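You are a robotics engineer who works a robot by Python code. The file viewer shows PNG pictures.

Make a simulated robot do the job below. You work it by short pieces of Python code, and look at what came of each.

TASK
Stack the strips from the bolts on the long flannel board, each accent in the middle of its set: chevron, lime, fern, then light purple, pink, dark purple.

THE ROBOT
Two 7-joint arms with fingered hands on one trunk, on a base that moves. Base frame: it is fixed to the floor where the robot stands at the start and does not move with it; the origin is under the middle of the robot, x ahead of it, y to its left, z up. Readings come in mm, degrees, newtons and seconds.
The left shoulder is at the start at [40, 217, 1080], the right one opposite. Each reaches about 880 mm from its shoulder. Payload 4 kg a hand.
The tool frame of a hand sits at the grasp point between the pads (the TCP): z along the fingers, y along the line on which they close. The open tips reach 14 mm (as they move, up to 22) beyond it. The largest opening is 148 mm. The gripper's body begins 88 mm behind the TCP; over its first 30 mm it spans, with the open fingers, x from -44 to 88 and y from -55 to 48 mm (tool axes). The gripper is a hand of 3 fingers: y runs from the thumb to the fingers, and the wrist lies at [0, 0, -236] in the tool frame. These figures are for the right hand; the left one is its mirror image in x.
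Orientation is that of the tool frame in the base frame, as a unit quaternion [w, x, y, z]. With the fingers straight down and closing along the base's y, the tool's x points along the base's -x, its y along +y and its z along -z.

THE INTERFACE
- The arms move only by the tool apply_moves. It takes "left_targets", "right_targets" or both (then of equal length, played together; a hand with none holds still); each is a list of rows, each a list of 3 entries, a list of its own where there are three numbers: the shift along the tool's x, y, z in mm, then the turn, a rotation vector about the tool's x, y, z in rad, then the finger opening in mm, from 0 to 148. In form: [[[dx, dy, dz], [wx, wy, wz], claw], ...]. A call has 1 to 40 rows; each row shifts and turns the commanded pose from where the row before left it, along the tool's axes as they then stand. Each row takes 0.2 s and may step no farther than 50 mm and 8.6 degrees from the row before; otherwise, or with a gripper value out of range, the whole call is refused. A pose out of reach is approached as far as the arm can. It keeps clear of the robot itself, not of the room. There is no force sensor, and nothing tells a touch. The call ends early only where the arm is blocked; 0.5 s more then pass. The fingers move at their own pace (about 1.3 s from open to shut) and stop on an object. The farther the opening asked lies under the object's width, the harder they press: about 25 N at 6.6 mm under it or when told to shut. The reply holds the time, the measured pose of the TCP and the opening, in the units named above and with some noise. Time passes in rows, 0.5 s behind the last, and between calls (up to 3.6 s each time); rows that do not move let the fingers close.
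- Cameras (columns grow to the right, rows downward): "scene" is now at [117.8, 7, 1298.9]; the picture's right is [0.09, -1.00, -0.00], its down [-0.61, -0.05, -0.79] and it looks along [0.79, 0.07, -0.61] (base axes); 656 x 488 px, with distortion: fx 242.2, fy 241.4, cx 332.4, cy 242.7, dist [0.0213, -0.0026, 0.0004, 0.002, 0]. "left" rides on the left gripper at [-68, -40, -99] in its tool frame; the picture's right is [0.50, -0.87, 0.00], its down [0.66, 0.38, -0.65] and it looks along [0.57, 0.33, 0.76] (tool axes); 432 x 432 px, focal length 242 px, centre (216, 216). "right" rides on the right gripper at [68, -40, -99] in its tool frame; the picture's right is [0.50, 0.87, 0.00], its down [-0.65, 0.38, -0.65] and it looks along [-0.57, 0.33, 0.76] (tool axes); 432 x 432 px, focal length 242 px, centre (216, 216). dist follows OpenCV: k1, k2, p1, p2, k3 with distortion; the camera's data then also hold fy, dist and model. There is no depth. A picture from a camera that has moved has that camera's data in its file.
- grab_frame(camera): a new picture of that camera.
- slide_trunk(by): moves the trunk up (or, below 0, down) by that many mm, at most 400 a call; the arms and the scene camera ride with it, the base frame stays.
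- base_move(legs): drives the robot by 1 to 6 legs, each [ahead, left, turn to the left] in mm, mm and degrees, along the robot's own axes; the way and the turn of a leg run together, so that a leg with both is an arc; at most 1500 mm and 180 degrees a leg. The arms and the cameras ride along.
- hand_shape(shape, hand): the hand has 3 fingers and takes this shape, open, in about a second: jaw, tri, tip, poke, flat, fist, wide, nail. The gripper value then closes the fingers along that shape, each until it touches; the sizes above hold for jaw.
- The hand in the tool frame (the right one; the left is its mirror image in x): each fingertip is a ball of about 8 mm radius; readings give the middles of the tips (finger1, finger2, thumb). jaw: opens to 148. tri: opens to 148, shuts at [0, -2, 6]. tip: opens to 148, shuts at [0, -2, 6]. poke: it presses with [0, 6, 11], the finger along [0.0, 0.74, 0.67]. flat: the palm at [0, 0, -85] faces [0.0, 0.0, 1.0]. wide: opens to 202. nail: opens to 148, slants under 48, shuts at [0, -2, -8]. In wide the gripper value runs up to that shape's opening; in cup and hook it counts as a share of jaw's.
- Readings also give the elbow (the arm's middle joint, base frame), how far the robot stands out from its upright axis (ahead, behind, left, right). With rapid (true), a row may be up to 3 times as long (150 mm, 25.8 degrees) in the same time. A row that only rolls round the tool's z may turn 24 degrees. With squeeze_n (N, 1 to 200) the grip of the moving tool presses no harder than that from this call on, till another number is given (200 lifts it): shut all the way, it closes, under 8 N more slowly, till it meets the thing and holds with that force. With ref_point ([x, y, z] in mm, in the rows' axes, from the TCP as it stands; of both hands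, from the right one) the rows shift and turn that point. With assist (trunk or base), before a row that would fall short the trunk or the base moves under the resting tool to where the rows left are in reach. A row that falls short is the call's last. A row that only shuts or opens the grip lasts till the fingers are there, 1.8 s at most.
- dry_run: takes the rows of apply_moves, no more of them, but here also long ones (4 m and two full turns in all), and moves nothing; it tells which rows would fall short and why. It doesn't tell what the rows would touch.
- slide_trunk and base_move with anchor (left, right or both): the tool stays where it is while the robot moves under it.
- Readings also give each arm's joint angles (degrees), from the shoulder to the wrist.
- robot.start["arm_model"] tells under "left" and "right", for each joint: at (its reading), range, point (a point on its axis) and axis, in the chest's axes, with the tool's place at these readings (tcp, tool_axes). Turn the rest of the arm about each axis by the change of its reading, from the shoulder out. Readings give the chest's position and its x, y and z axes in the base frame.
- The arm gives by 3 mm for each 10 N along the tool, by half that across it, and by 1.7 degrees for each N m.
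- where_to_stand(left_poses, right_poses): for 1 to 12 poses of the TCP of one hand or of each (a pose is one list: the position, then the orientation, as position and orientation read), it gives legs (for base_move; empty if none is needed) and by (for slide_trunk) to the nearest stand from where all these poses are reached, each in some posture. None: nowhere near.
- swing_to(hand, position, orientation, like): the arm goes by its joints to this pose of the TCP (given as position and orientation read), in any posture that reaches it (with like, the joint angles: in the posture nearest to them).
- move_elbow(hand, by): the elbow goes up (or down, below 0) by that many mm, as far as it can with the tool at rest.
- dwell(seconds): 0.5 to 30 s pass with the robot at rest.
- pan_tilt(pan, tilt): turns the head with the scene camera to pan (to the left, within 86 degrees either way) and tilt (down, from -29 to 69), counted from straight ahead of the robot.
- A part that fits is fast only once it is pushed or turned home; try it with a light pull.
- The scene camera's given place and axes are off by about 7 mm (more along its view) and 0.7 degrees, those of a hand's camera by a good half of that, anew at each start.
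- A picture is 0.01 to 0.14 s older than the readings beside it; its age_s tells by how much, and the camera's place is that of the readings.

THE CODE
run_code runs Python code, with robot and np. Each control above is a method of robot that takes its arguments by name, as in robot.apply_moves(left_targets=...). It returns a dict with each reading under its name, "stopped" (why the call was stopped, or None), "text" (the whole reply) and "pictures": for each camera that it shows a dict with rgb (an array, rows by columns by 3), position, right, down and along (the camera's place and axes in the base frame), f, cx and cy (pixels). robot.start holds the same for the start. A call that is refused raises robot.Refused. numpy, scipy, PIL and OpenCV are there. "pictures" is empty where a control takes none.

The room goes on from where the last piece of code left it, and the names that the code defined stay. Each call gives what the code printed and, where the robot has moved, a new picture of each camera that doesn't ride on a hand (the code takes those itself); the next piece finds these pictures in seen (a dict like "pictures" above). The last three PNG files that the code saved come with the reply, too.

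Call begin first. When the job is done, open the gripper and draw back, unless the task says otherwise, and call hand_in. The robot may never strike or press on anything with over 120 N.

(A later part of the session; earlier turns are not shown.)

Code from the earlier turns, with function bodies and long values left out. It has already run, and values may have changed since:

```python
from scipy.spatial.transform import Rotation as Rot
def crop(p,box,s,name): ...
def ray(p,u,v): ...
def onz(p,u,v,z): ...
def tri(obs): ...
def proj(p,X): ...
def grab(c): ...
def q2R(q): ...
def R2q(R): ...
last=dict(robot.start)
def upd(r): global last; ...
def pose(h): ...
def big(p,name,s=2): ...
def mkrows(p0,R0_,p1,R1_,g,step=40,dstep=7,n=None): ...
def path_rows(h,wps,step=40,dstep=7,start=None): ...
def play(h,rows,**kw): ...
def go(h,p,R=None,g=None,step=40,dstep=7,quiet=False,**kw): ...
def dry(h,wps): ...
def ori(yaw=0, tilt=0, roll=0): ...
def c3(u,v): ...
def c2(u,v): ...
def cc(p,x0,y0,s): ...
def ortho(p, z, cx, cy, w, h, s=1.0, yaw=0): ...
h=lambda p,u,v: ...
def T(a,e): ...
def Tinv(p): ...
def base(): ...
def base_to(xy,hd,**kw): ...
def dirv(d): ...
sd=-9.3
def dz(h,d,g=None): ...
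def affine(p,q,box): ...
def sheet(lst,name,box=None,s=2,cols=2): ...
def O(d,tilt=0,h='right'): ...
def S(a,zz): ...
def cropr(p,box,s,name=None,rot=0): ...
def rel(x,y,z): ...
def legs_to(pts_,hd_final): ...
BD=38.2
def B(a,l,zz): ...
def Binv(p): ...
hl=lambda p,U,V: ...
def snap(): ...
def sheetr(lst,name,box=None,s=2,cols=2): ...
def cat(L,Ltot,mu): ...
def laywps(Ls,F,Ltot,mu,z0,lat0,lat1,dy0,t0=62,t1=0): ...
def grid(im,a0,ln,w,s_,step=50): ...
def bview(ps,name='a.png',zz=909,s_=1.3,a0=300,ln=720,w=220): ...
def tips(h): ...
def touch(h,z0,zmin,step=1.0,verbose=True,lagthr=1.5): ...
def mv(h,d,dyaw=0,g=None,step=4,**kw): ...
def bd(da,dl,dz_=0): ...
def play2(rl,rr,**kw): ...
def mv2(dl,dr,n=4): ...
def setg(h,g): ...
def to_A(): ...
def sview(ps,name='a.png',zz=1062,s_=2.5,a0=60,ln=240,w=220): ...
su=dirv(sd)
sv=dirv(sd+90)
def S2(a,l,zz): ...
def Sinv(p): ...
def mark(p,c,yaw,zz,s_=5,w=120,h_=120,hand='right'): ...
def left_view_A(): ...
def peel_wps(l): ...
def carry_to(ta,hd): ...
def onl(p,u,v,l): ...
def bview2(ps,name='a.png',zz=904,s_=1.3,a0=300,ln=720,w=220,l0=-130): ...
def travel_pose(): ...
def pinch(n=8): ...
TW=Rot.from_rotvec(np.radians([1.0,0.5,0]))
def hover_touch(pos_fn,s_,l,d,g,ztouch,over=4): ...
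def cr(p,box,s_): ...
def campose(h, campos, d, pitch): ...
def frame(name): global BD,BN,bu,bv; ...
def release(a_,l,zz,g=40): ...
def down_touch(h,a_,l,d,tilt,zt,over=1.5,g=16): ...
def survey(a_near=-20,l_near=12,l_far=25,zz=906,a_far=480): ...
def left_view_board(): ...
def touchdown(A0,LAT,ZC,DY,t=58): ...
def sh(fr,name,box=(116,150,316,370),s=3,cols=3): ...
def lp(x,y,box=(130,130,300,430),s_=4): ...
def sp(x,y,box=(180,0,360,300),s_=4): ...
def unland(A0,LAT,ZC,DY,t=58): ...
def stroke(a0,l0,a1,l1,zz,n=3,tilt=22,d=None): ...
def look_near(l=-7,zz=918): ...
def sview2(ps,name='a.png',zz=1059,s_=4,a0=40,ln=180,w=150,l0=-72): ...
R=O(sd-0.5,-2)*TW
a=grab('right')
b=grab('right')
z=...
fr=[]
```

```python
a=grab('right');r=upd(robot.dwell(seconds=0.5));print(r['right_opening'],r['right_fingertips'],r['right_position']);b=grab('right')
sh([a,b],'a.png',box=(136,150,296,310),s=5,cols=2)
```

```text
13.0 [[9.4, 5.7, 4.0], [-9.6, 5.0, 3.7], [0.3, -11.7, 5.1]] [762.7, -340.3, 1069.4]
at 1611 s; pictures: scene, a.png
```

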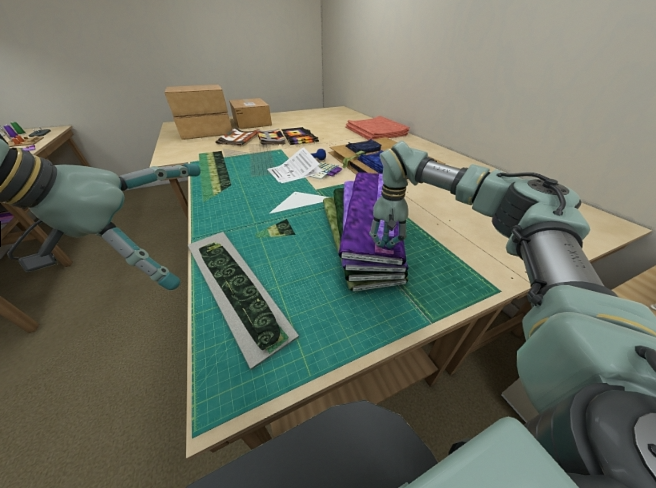

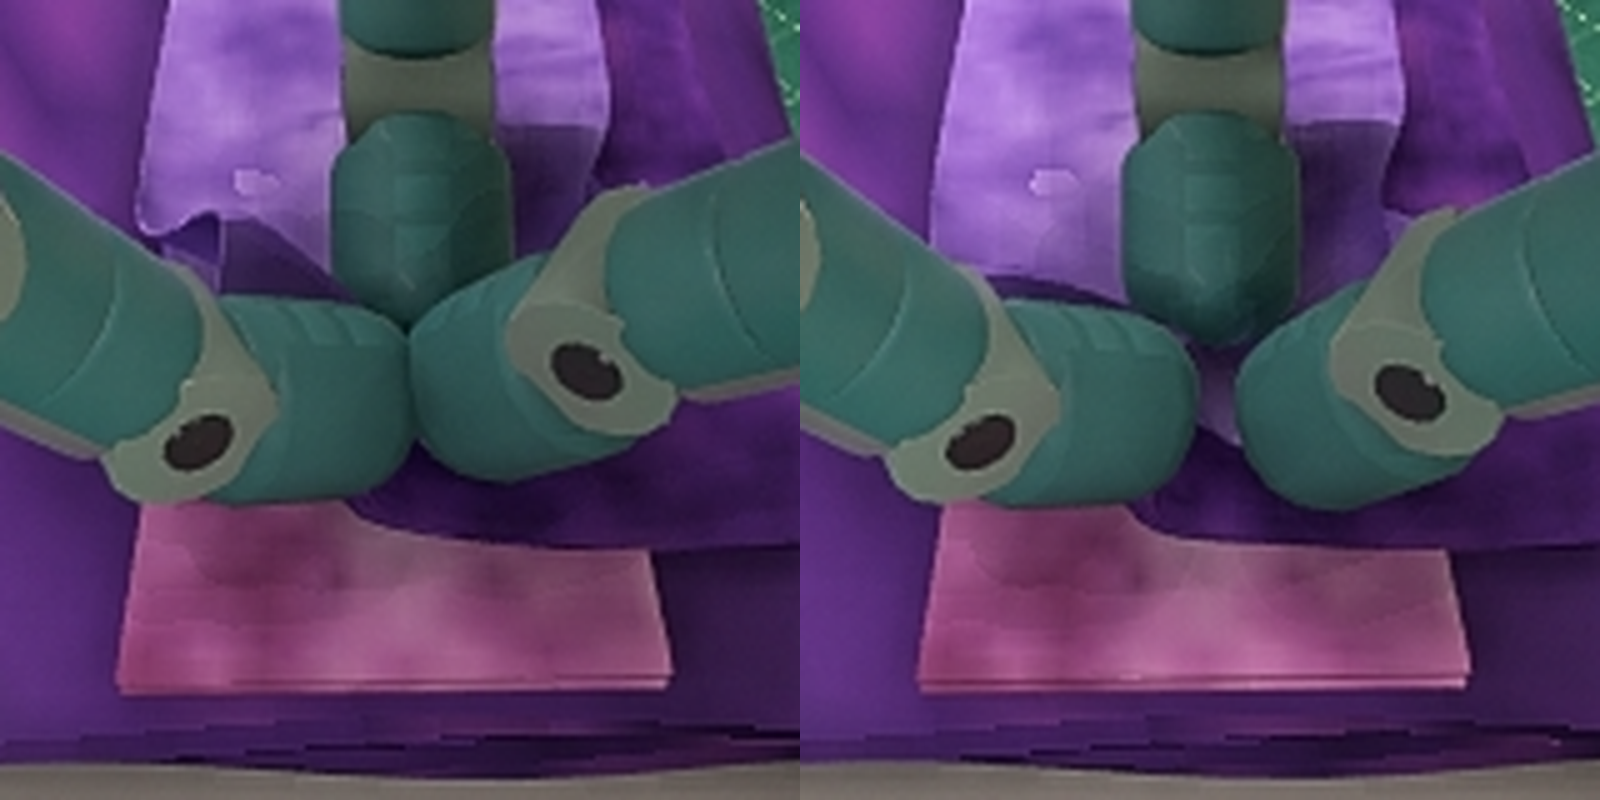

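```python
pinch(10)
crop(grab('left'),(60,120,160,200),9,'b.png')
```

```text
[762.9, -340.2, 1069.3] 11.2 [[8.5, 3.1, 4.2], [-7.7, 2.3, 2.7], [0.5, -6.9, 3.2]]
[762.9, -340.3, 1069.3] 11.2 [[8.5, 3.1, 4.2], [-7.7, 2.3, 2.7], [0.5, -6.9, 3.2]]
[763.0, -340.4, 1080.5] 10.5 [[8.5, 3.1, 4.2], [-7.7, 2.3, 2.7], [0.5, -6.9, 3.2]]
[765.2, -339.3, 1101.0] 10.5 [[8.5, 3.1, 4.2], [-7.7, 2.3, 2.7], [0.5, -6.9, 3.2]]
at 1616 s; pictures: scene, a.png, b.png
```

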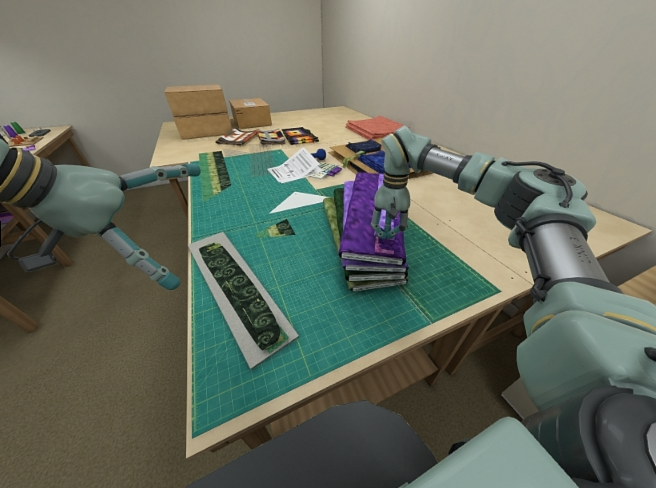

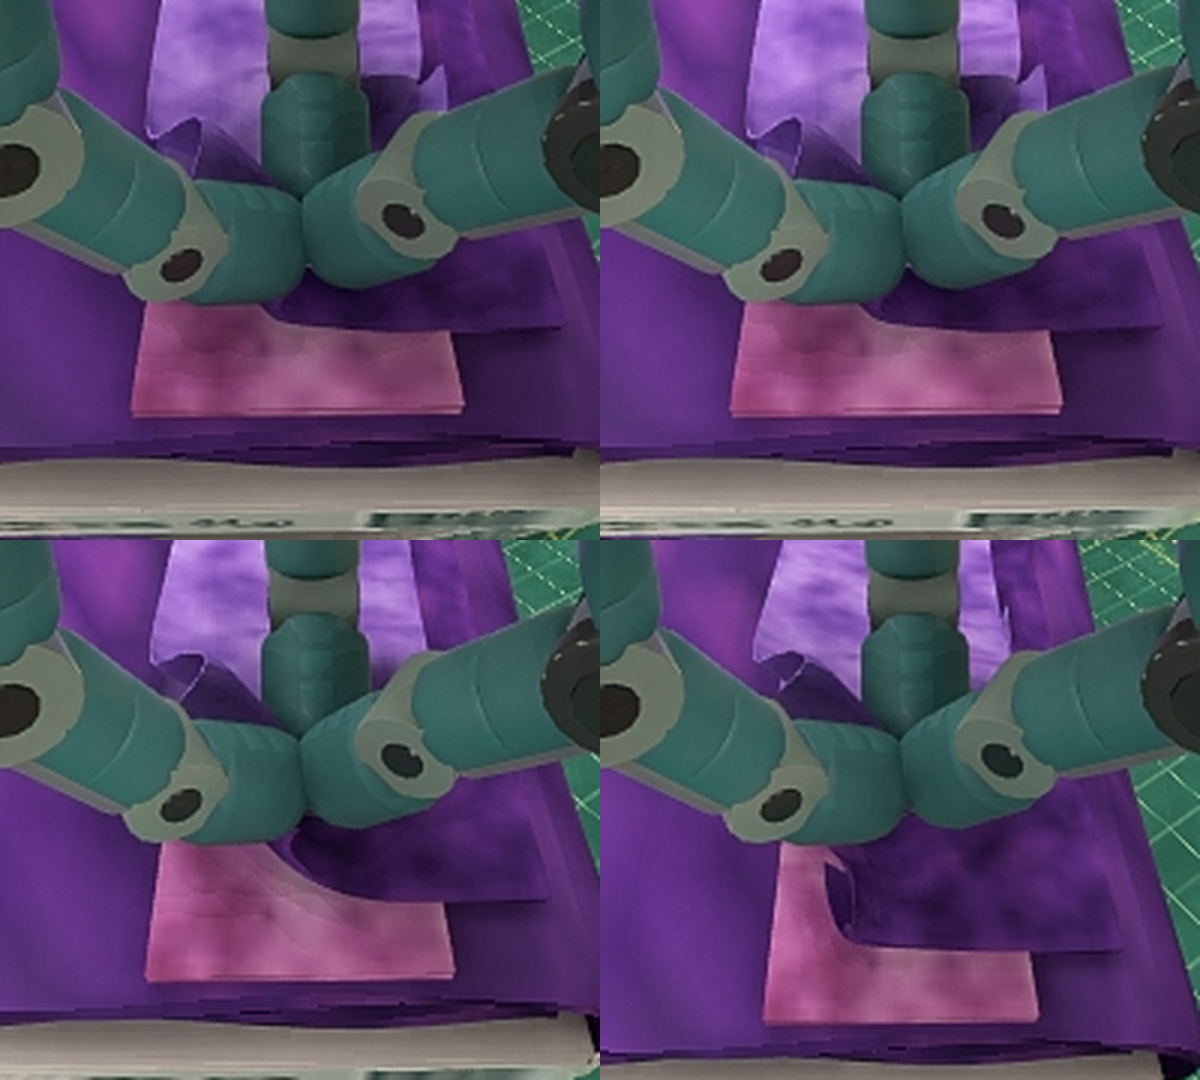

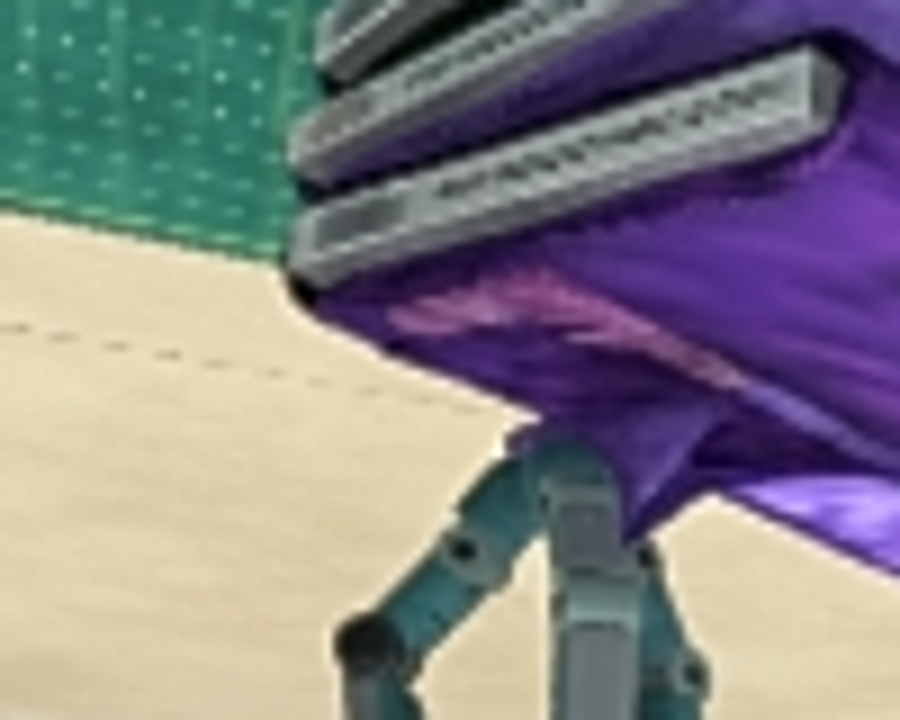

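```python
w=peel_wps(-68)
fr=[];sc=[]
for k in range(len(w)):
    play('right',path_rows('right',[w[k]],step=14,dstep=3));snap();sc.append(grab('scene'))
    print(last['right_opening'],last['right_fingertips'])
upd(robot.dwell(seconds=2))
sh(fr,'a.png',box=(100,0,432,432),s=1.6,cols=3)
crop(grab('scene'),(300,0,480,300),3,'b.png')
```

```text
10.5 [[8.5, 3.1, 4.2], [-7.7, 2.3, 2.7], [0.5, -6.9, 3.2]]
10.4 [[8.5, 3.1, 4.2], [-7.7, 2.3, 2.7], [0.5, -6.9, 3.2]]
10.4 [[8.5, 3.1, 4.2], [-7.4, 1.5, 3.0], [0.5, -6.9, 3.2]]
10.4 [[8.5, 3.1, 4.2], [-7.4, 1.5, 3.0], [0.5, -6.9, 3.2]]
10.4 [[8.5, 3.1, 4.2], [-7.9, 1.8, 3.2], [0.5, -6.9, 3.2]]
10.4 [[8.5, 3.1, 4.2], [-7.9, 1.8, 3.2], [0.5, -6.9, 3.2]]
at 1632 s; pictures: scene, a.png, b.png
```

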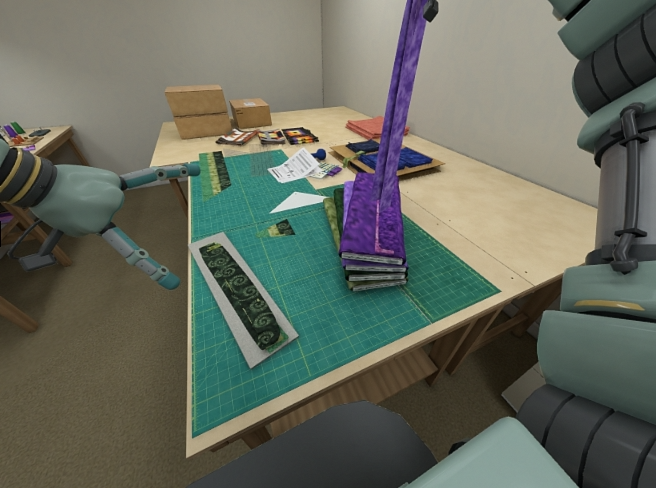

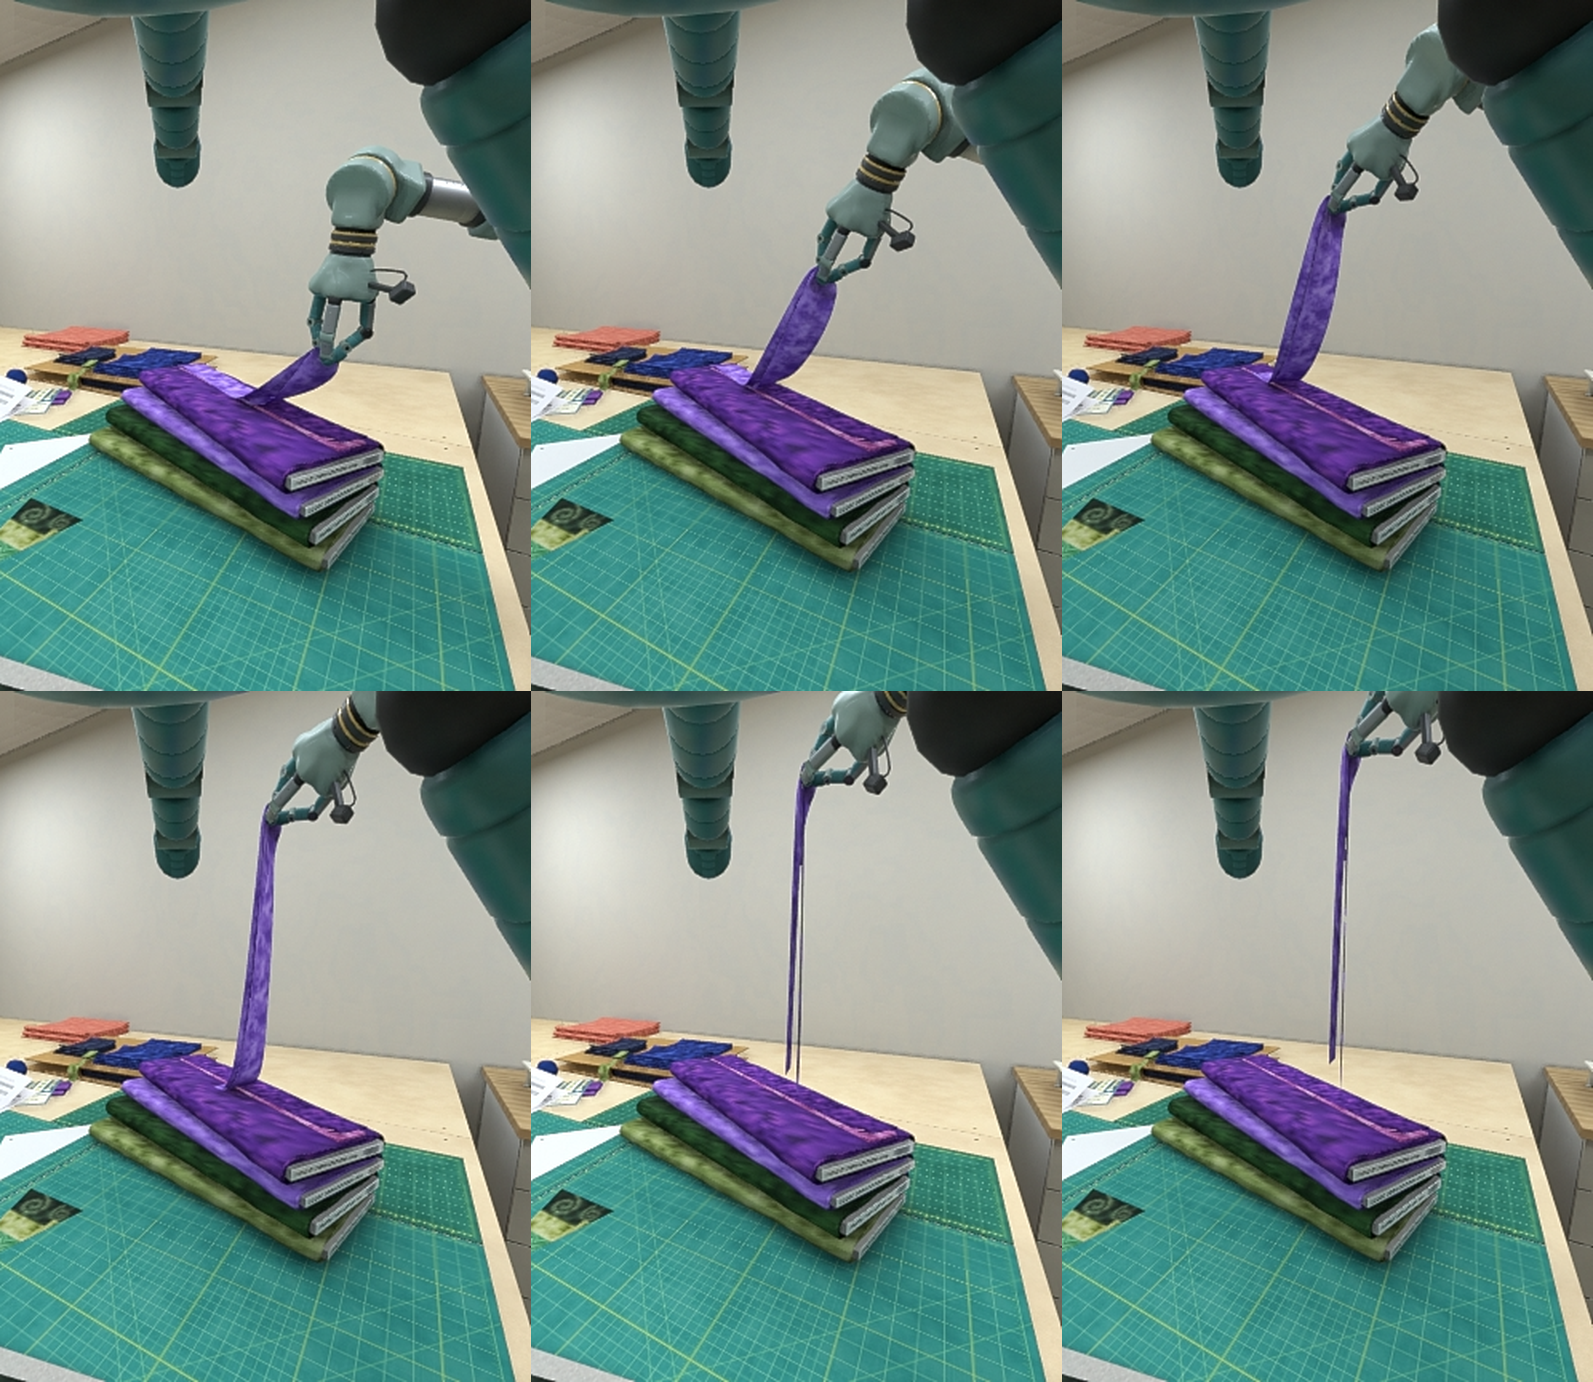

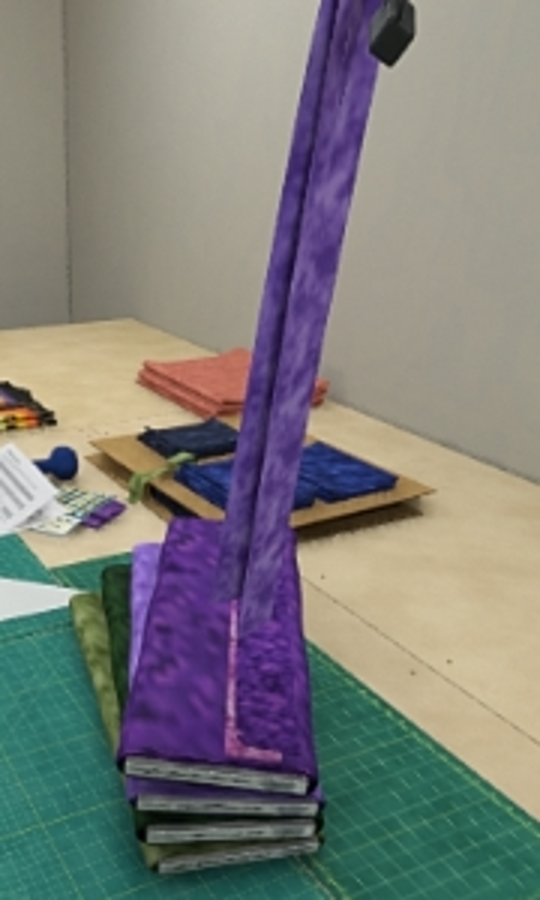

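```python
carry_to(335,-52)
upd(robot.pan_tilt(pan=5,tilt=50))
left_view_board()
w=[(B(400,10,1540),O(BD,58)),(B(530,10,1510),O(BD,58))]
dry('right',w)
r=play('right',path_rows('right',w,step=10,dstep=2));upd(robot.dwell(seconds=8))
print(Binv(pose('right')[0]),last['right_fingertips'])
l=grab('left');s=grab('scene')
cropr(l,(130,130,300,430),4,'a.png',180);crop(s,(180,0,360,300),4,'b.png')
```

```text
base [484.7 538.7 -51.2] [ 340.  -329.4] None 10.4 [-475.0, 31.0]
every row is in reach
right fingertips at the last pose, as now bent (base frame): [[922.0, 303.0, 1504.0], [933.0, 300.0, 1515.0], [931.0, 294.0, 1506.0]]
[ 529.8   11.  1510.9] [[7.7, 2.9, 3.2], [-8.1, 0.0, 3.1], [0.5, -6.9, 3.2]]
at 1675 s; pictures: scene, a.png, b.png
```

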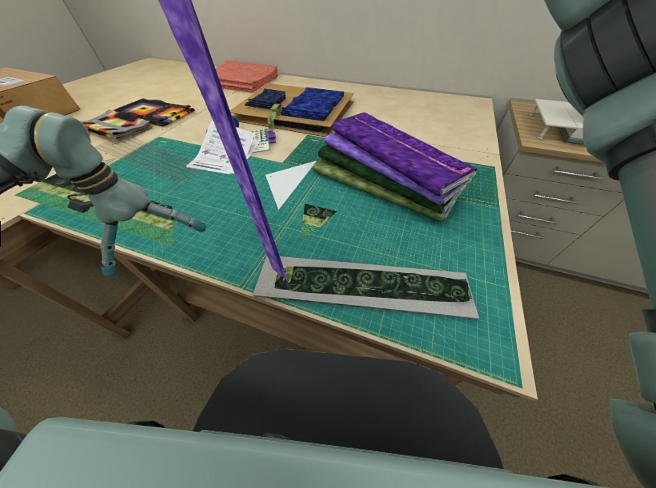

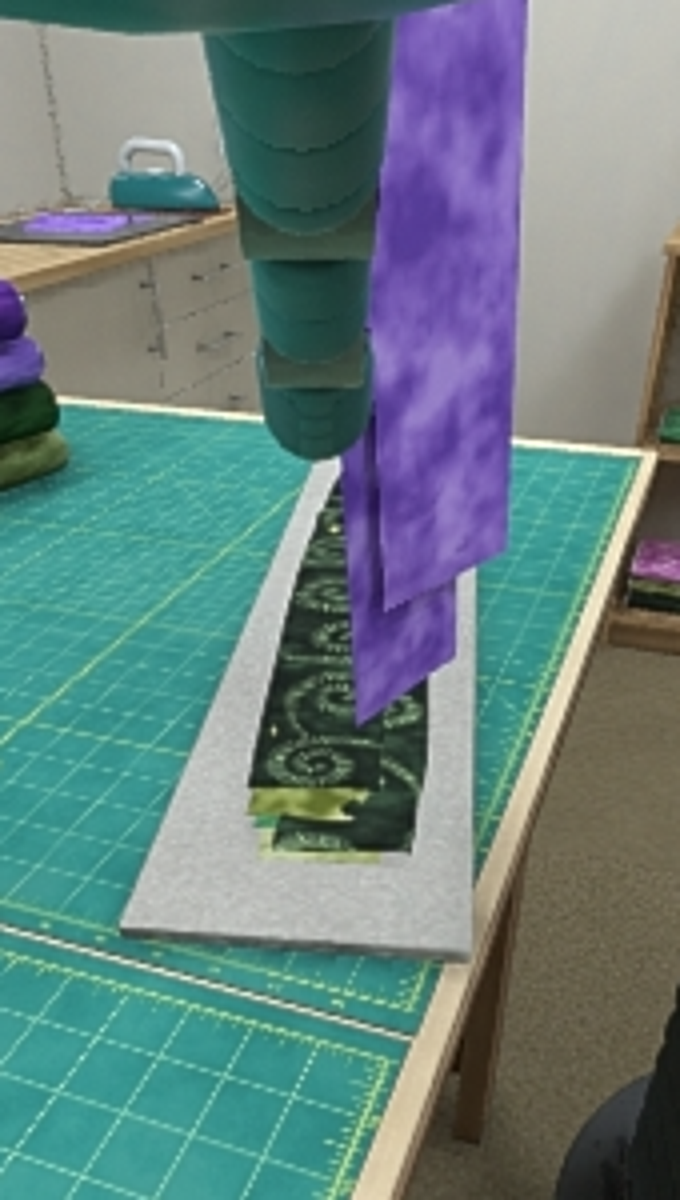

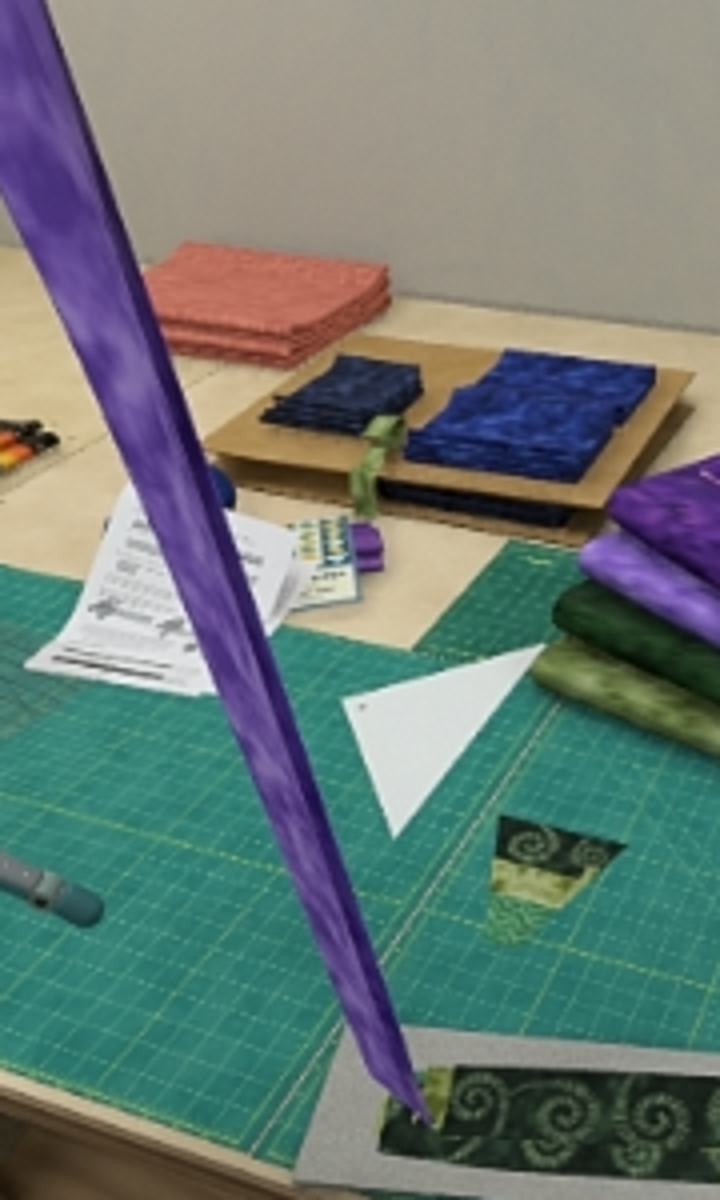

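```python
def OR(d,tilt,roll): return O(d,tilt)*Rot.from_euler('z',roll,degrees=True)
a=grab('right')
go('right',B(530,0,1510),OR(BD,58,30),step=3,dstep=2);upd(robot.dwell(seconds=5))
b=grab('right');l=grab('left');s=grab('scene')
sh([a,b],'c.png',box=(116,150,316,400),s=3,cols=2)
cropr(l,(130,130,300,430),4,'a.png',180);crop(s,(180,0,360,300),4,'b.png')
```

```text
right at [ 932.5  290.3 1510.7] err [-0.3 -0.5  0.7] ang 0.4 open 10.4
at 1687 s; pictures: scene, c.png, a.png, b.png
```

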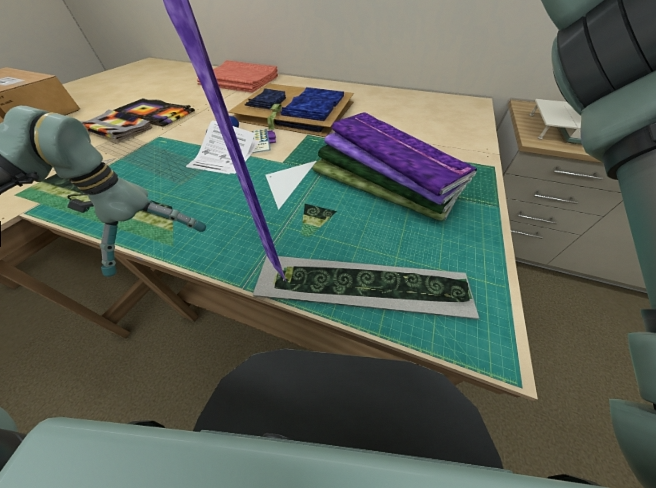

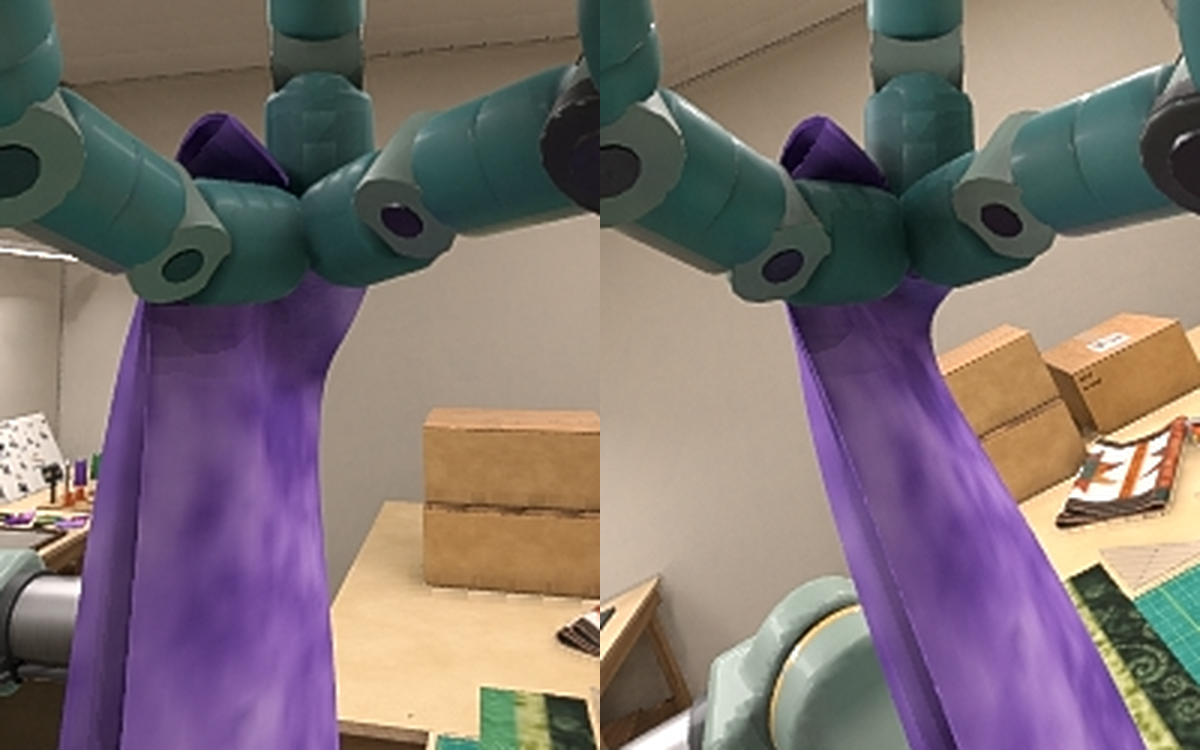

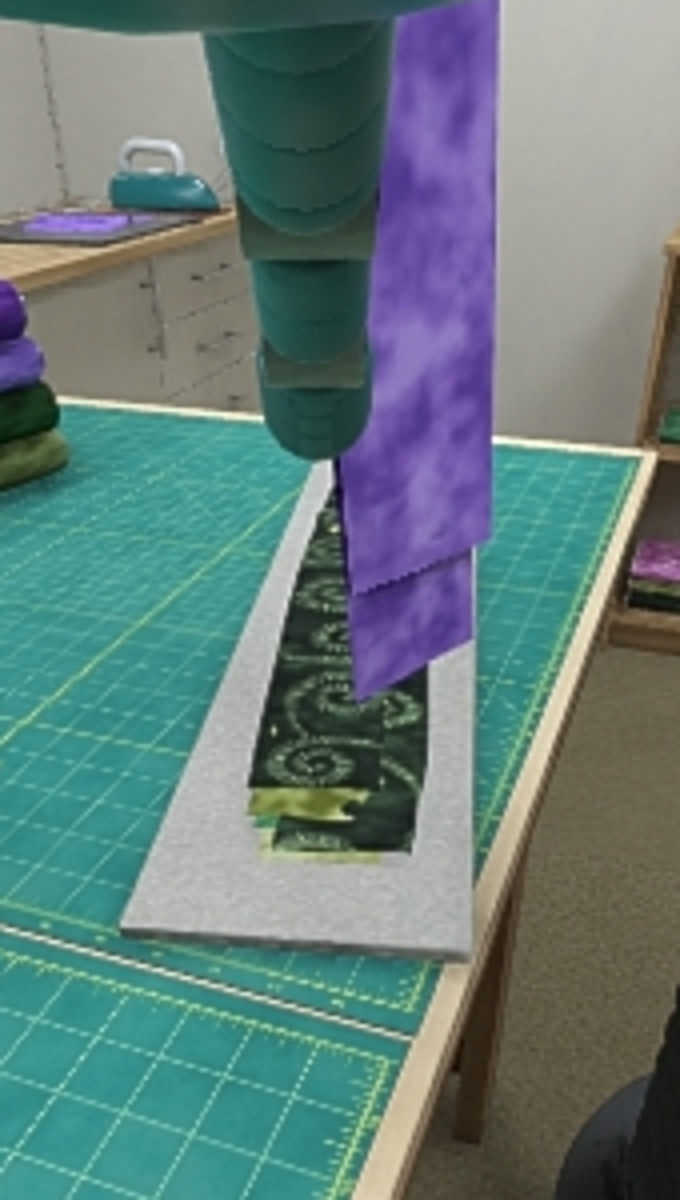

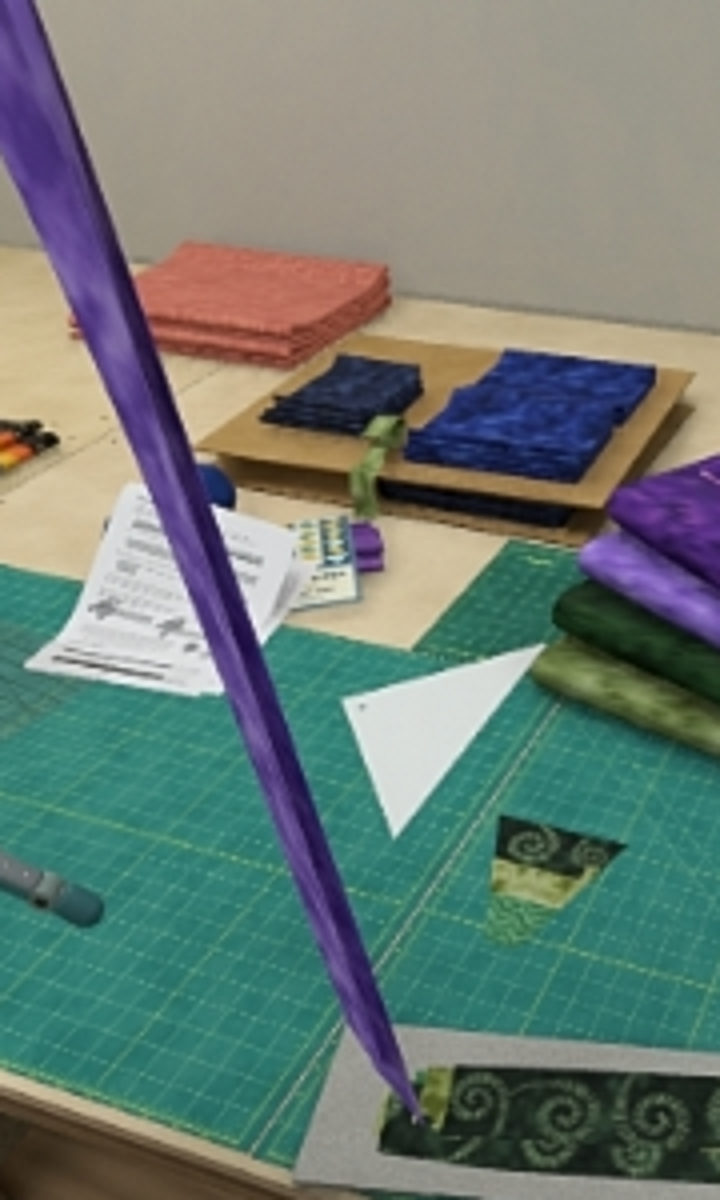

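```python
dry('right',[(B(530,-10,1510),OR(BD-35,58,30)),(B(530,-20,1440),OR(BD-35,58,30)),(B(200,-20,1200),OR(BD-35,35,30)),(B(30,-20,945),OR(BD-30,15,20))])
go('right',B(530,-10,1510),OR(BD-35,58,30),step=3,dstep=2);upd(robot.dwell(seconds=6))
l=grab('left');s=grab('scene')
cropr(l,(130,130,300,430),4,'a.png',180);crop(s,(180,0,360,300),4,'b.png')
```

```text
every row is in reach
right fingertips at the last pose, as now bent (base frame): [[551.0, -28.0, 941.0], [561.0, -40.0, 943.0], [550.0, -41.0, 940.0]]
right at [ 939.4  282.4 1511.4] err [ 0.4 -0.5  1.4] ang 0.3 open 10.6
at 1700 s; pictures: scene, a.png, b.png
```

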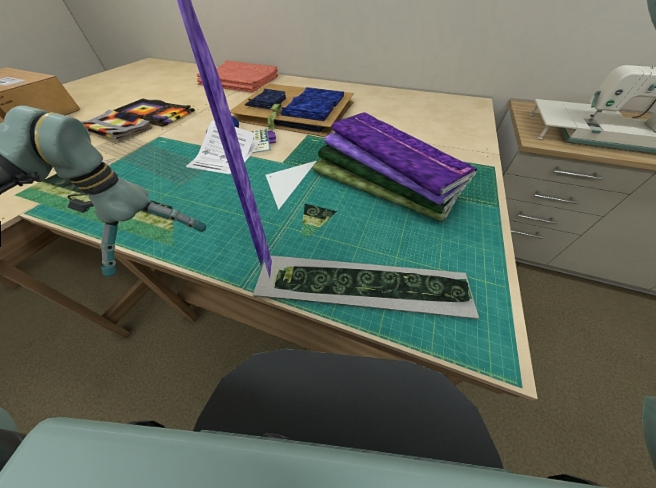

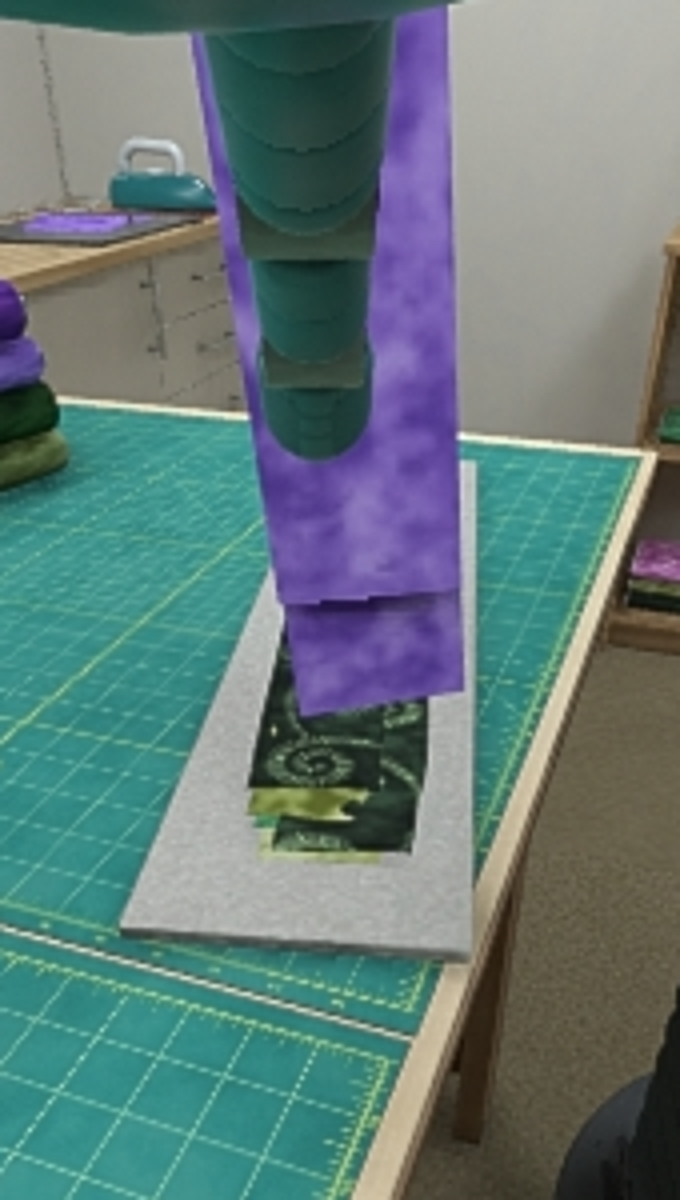

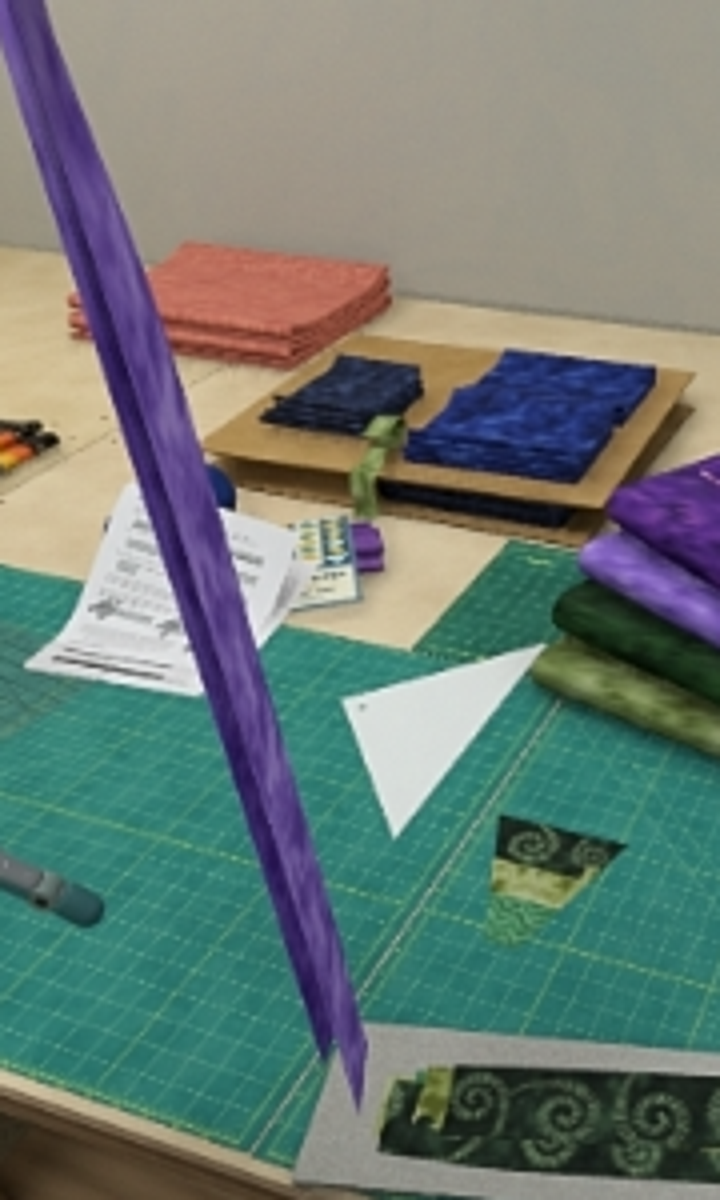

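```python
def tc(nm,a_,b_):
    X,e=tri([(l,*lp(*a_)),(s,*sp(*b_))]);print(nm,Binv(X),e)
tc('low +l',(463,690),(359,1113));tc('low -l',(302,717),(368,1040));tc('top +l',(459,592),(326,1063))
tc('board +l',(471,952),(297,1180));tc('board -l',(121,927),(365,1023))
print(Binv(pose('right')[0]))
```

```text
low +l [528.1  60.9 983.1] [3.3, 3.3]
low -l [541.1  -1.8 973.6] [3.7, 3.7]
top +l [ 540.4   55.9 1029.2] [3.1, 3.1]
board +l [586.9  70.5 897.6] [1.4, 1.4]
board -l [580.4 -77.1 887.2] [3.8, 3.8]
[ 529.3   -9.6 1510.4]
at 1700 s; pictures: none, as the robot has not moved
```

```python
def touchdown2(A0,LAT,ZC,R):
    go('right',B(A0,LAT,ZC+22),R,step=3,dstep=1.5,quiet=True);upd(robot.dwell(seconds=5))
    for a_,z_ in [(A0-1,ZC-3),(A0-20,ZC-22),(A0-60,ZC-42)]:
        go('right',B(a_,LAT,z_),R,step=4,dstep=2,quiet=True);snap()
def unland2(A0,LAT,ZC,R):
    for a_,z_ in [(A0-20,ZC-15),(A0-2,ZC+5),(A0,ZC+30)]: go('right',B(a_,LAT,z_),R,step=4,dstep=2,quiet=True)
def laywps2(Ls,F,Ltot,mu,z0,lat0,lat1,dy0,roll0,t0=58,t1=15,f0=0.3):
    w=[]
    for L in Ls:
        x,hh=cat(L,Ltot,mu);f=min(1,x/Ltot);g=max(0,(f-f0)/(1-f0))
        w.append((B(F-x,lat0+(lat1-lat0)*f,z0+hh),OR(BD+dy0*(1-g),t1+(t0-t1)*min(1,hh/500),roll0*(1-g))))
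    return w
fr=[]
RL=OR(BD-45,58,30)
touchdown2(521,-30,1431,RL)
sh(fr,'a.png',box=(150,130,280,260),s=5,cols=3)
bview([fr[-1],grab('scene')],'b.png',zz=913,s_=2.5,a0=500,ln=260,w=200)
```

```text
at 1721 s; pictures: scene, a.png, b.png
```

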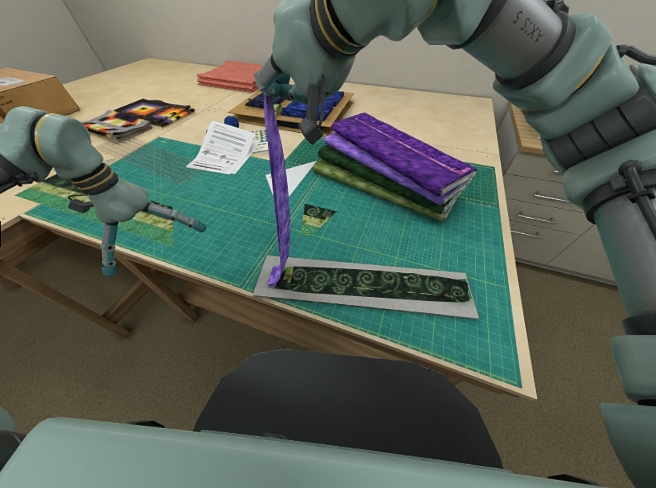

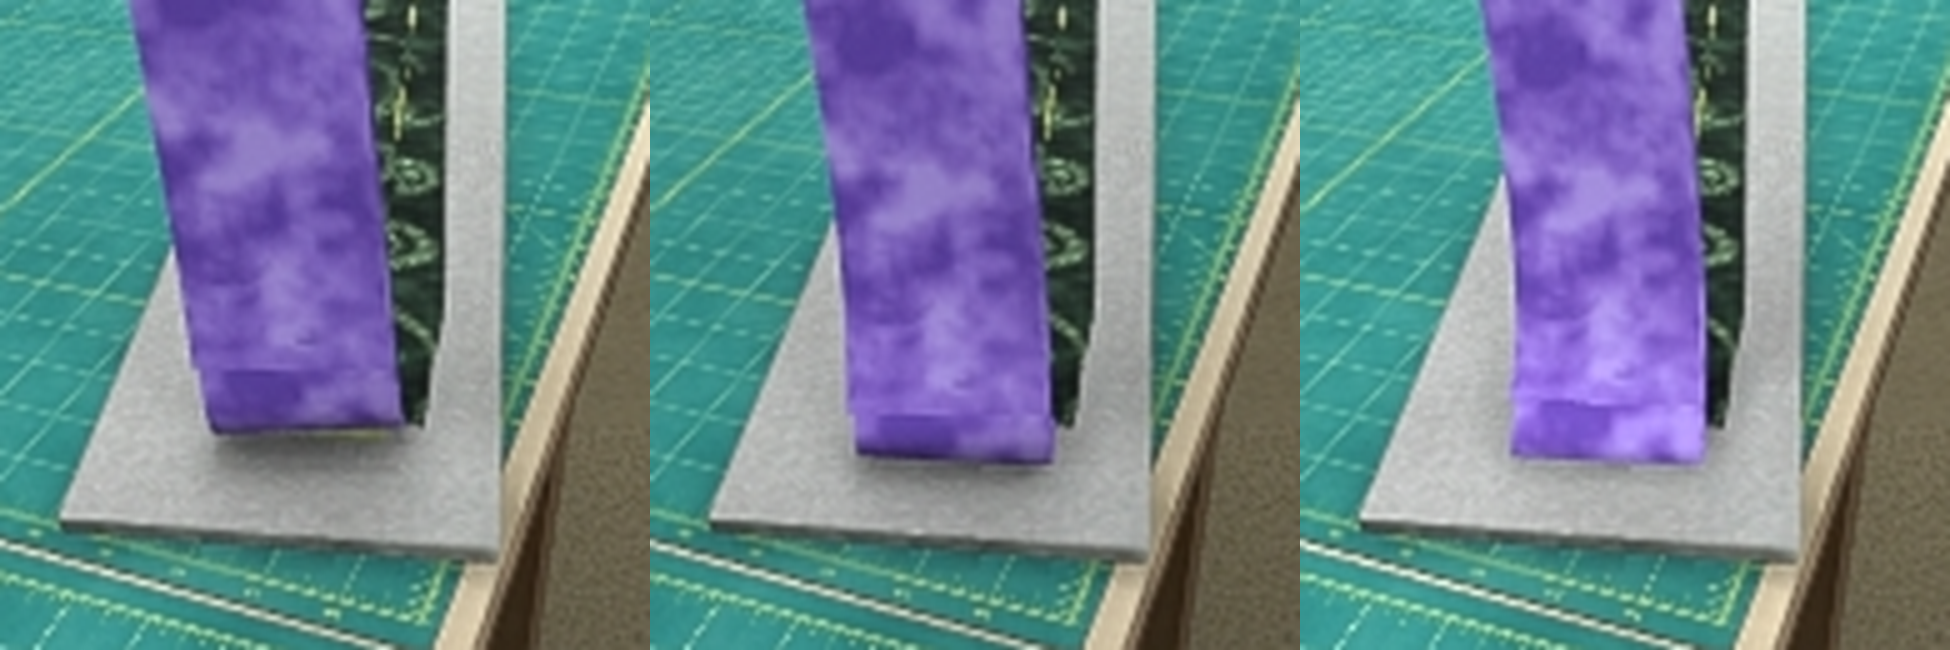

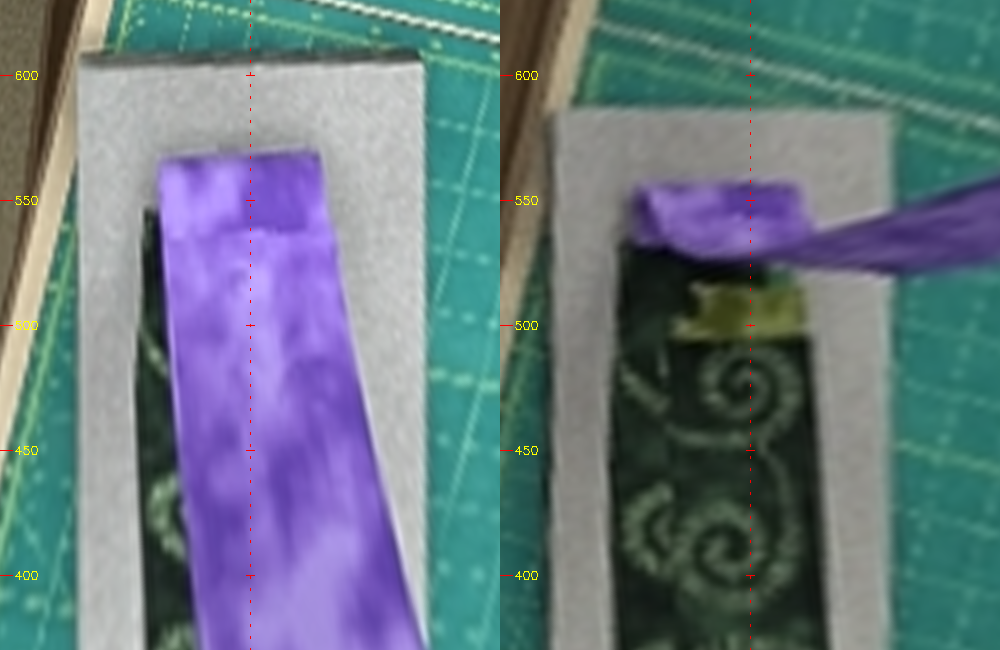

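```python
c0=grab('scene')
unland2(521,-30,1431,RL)
go('right',B(521,-30,1465),RL,step=3,quiet=True);upd(robot.dwell(seconds=4))
fr=[];sc=[c0]
for z_ in (1465,1453,1447,1441):
    go('right',B(521,-30,z_),RL,step=2,quiet=True);upd(robot.dwell(seconds=1));snap();sc.append(grab('scene'))
sh(fr,'a.png',box=(150,130,280,260),s=3.8,cols=4)
sheet(sc,'b.png',box=(250,250,300,300),s=8,cols=5)
```

```text
at 1744 s; pictures: scene, a.png, b.png
```

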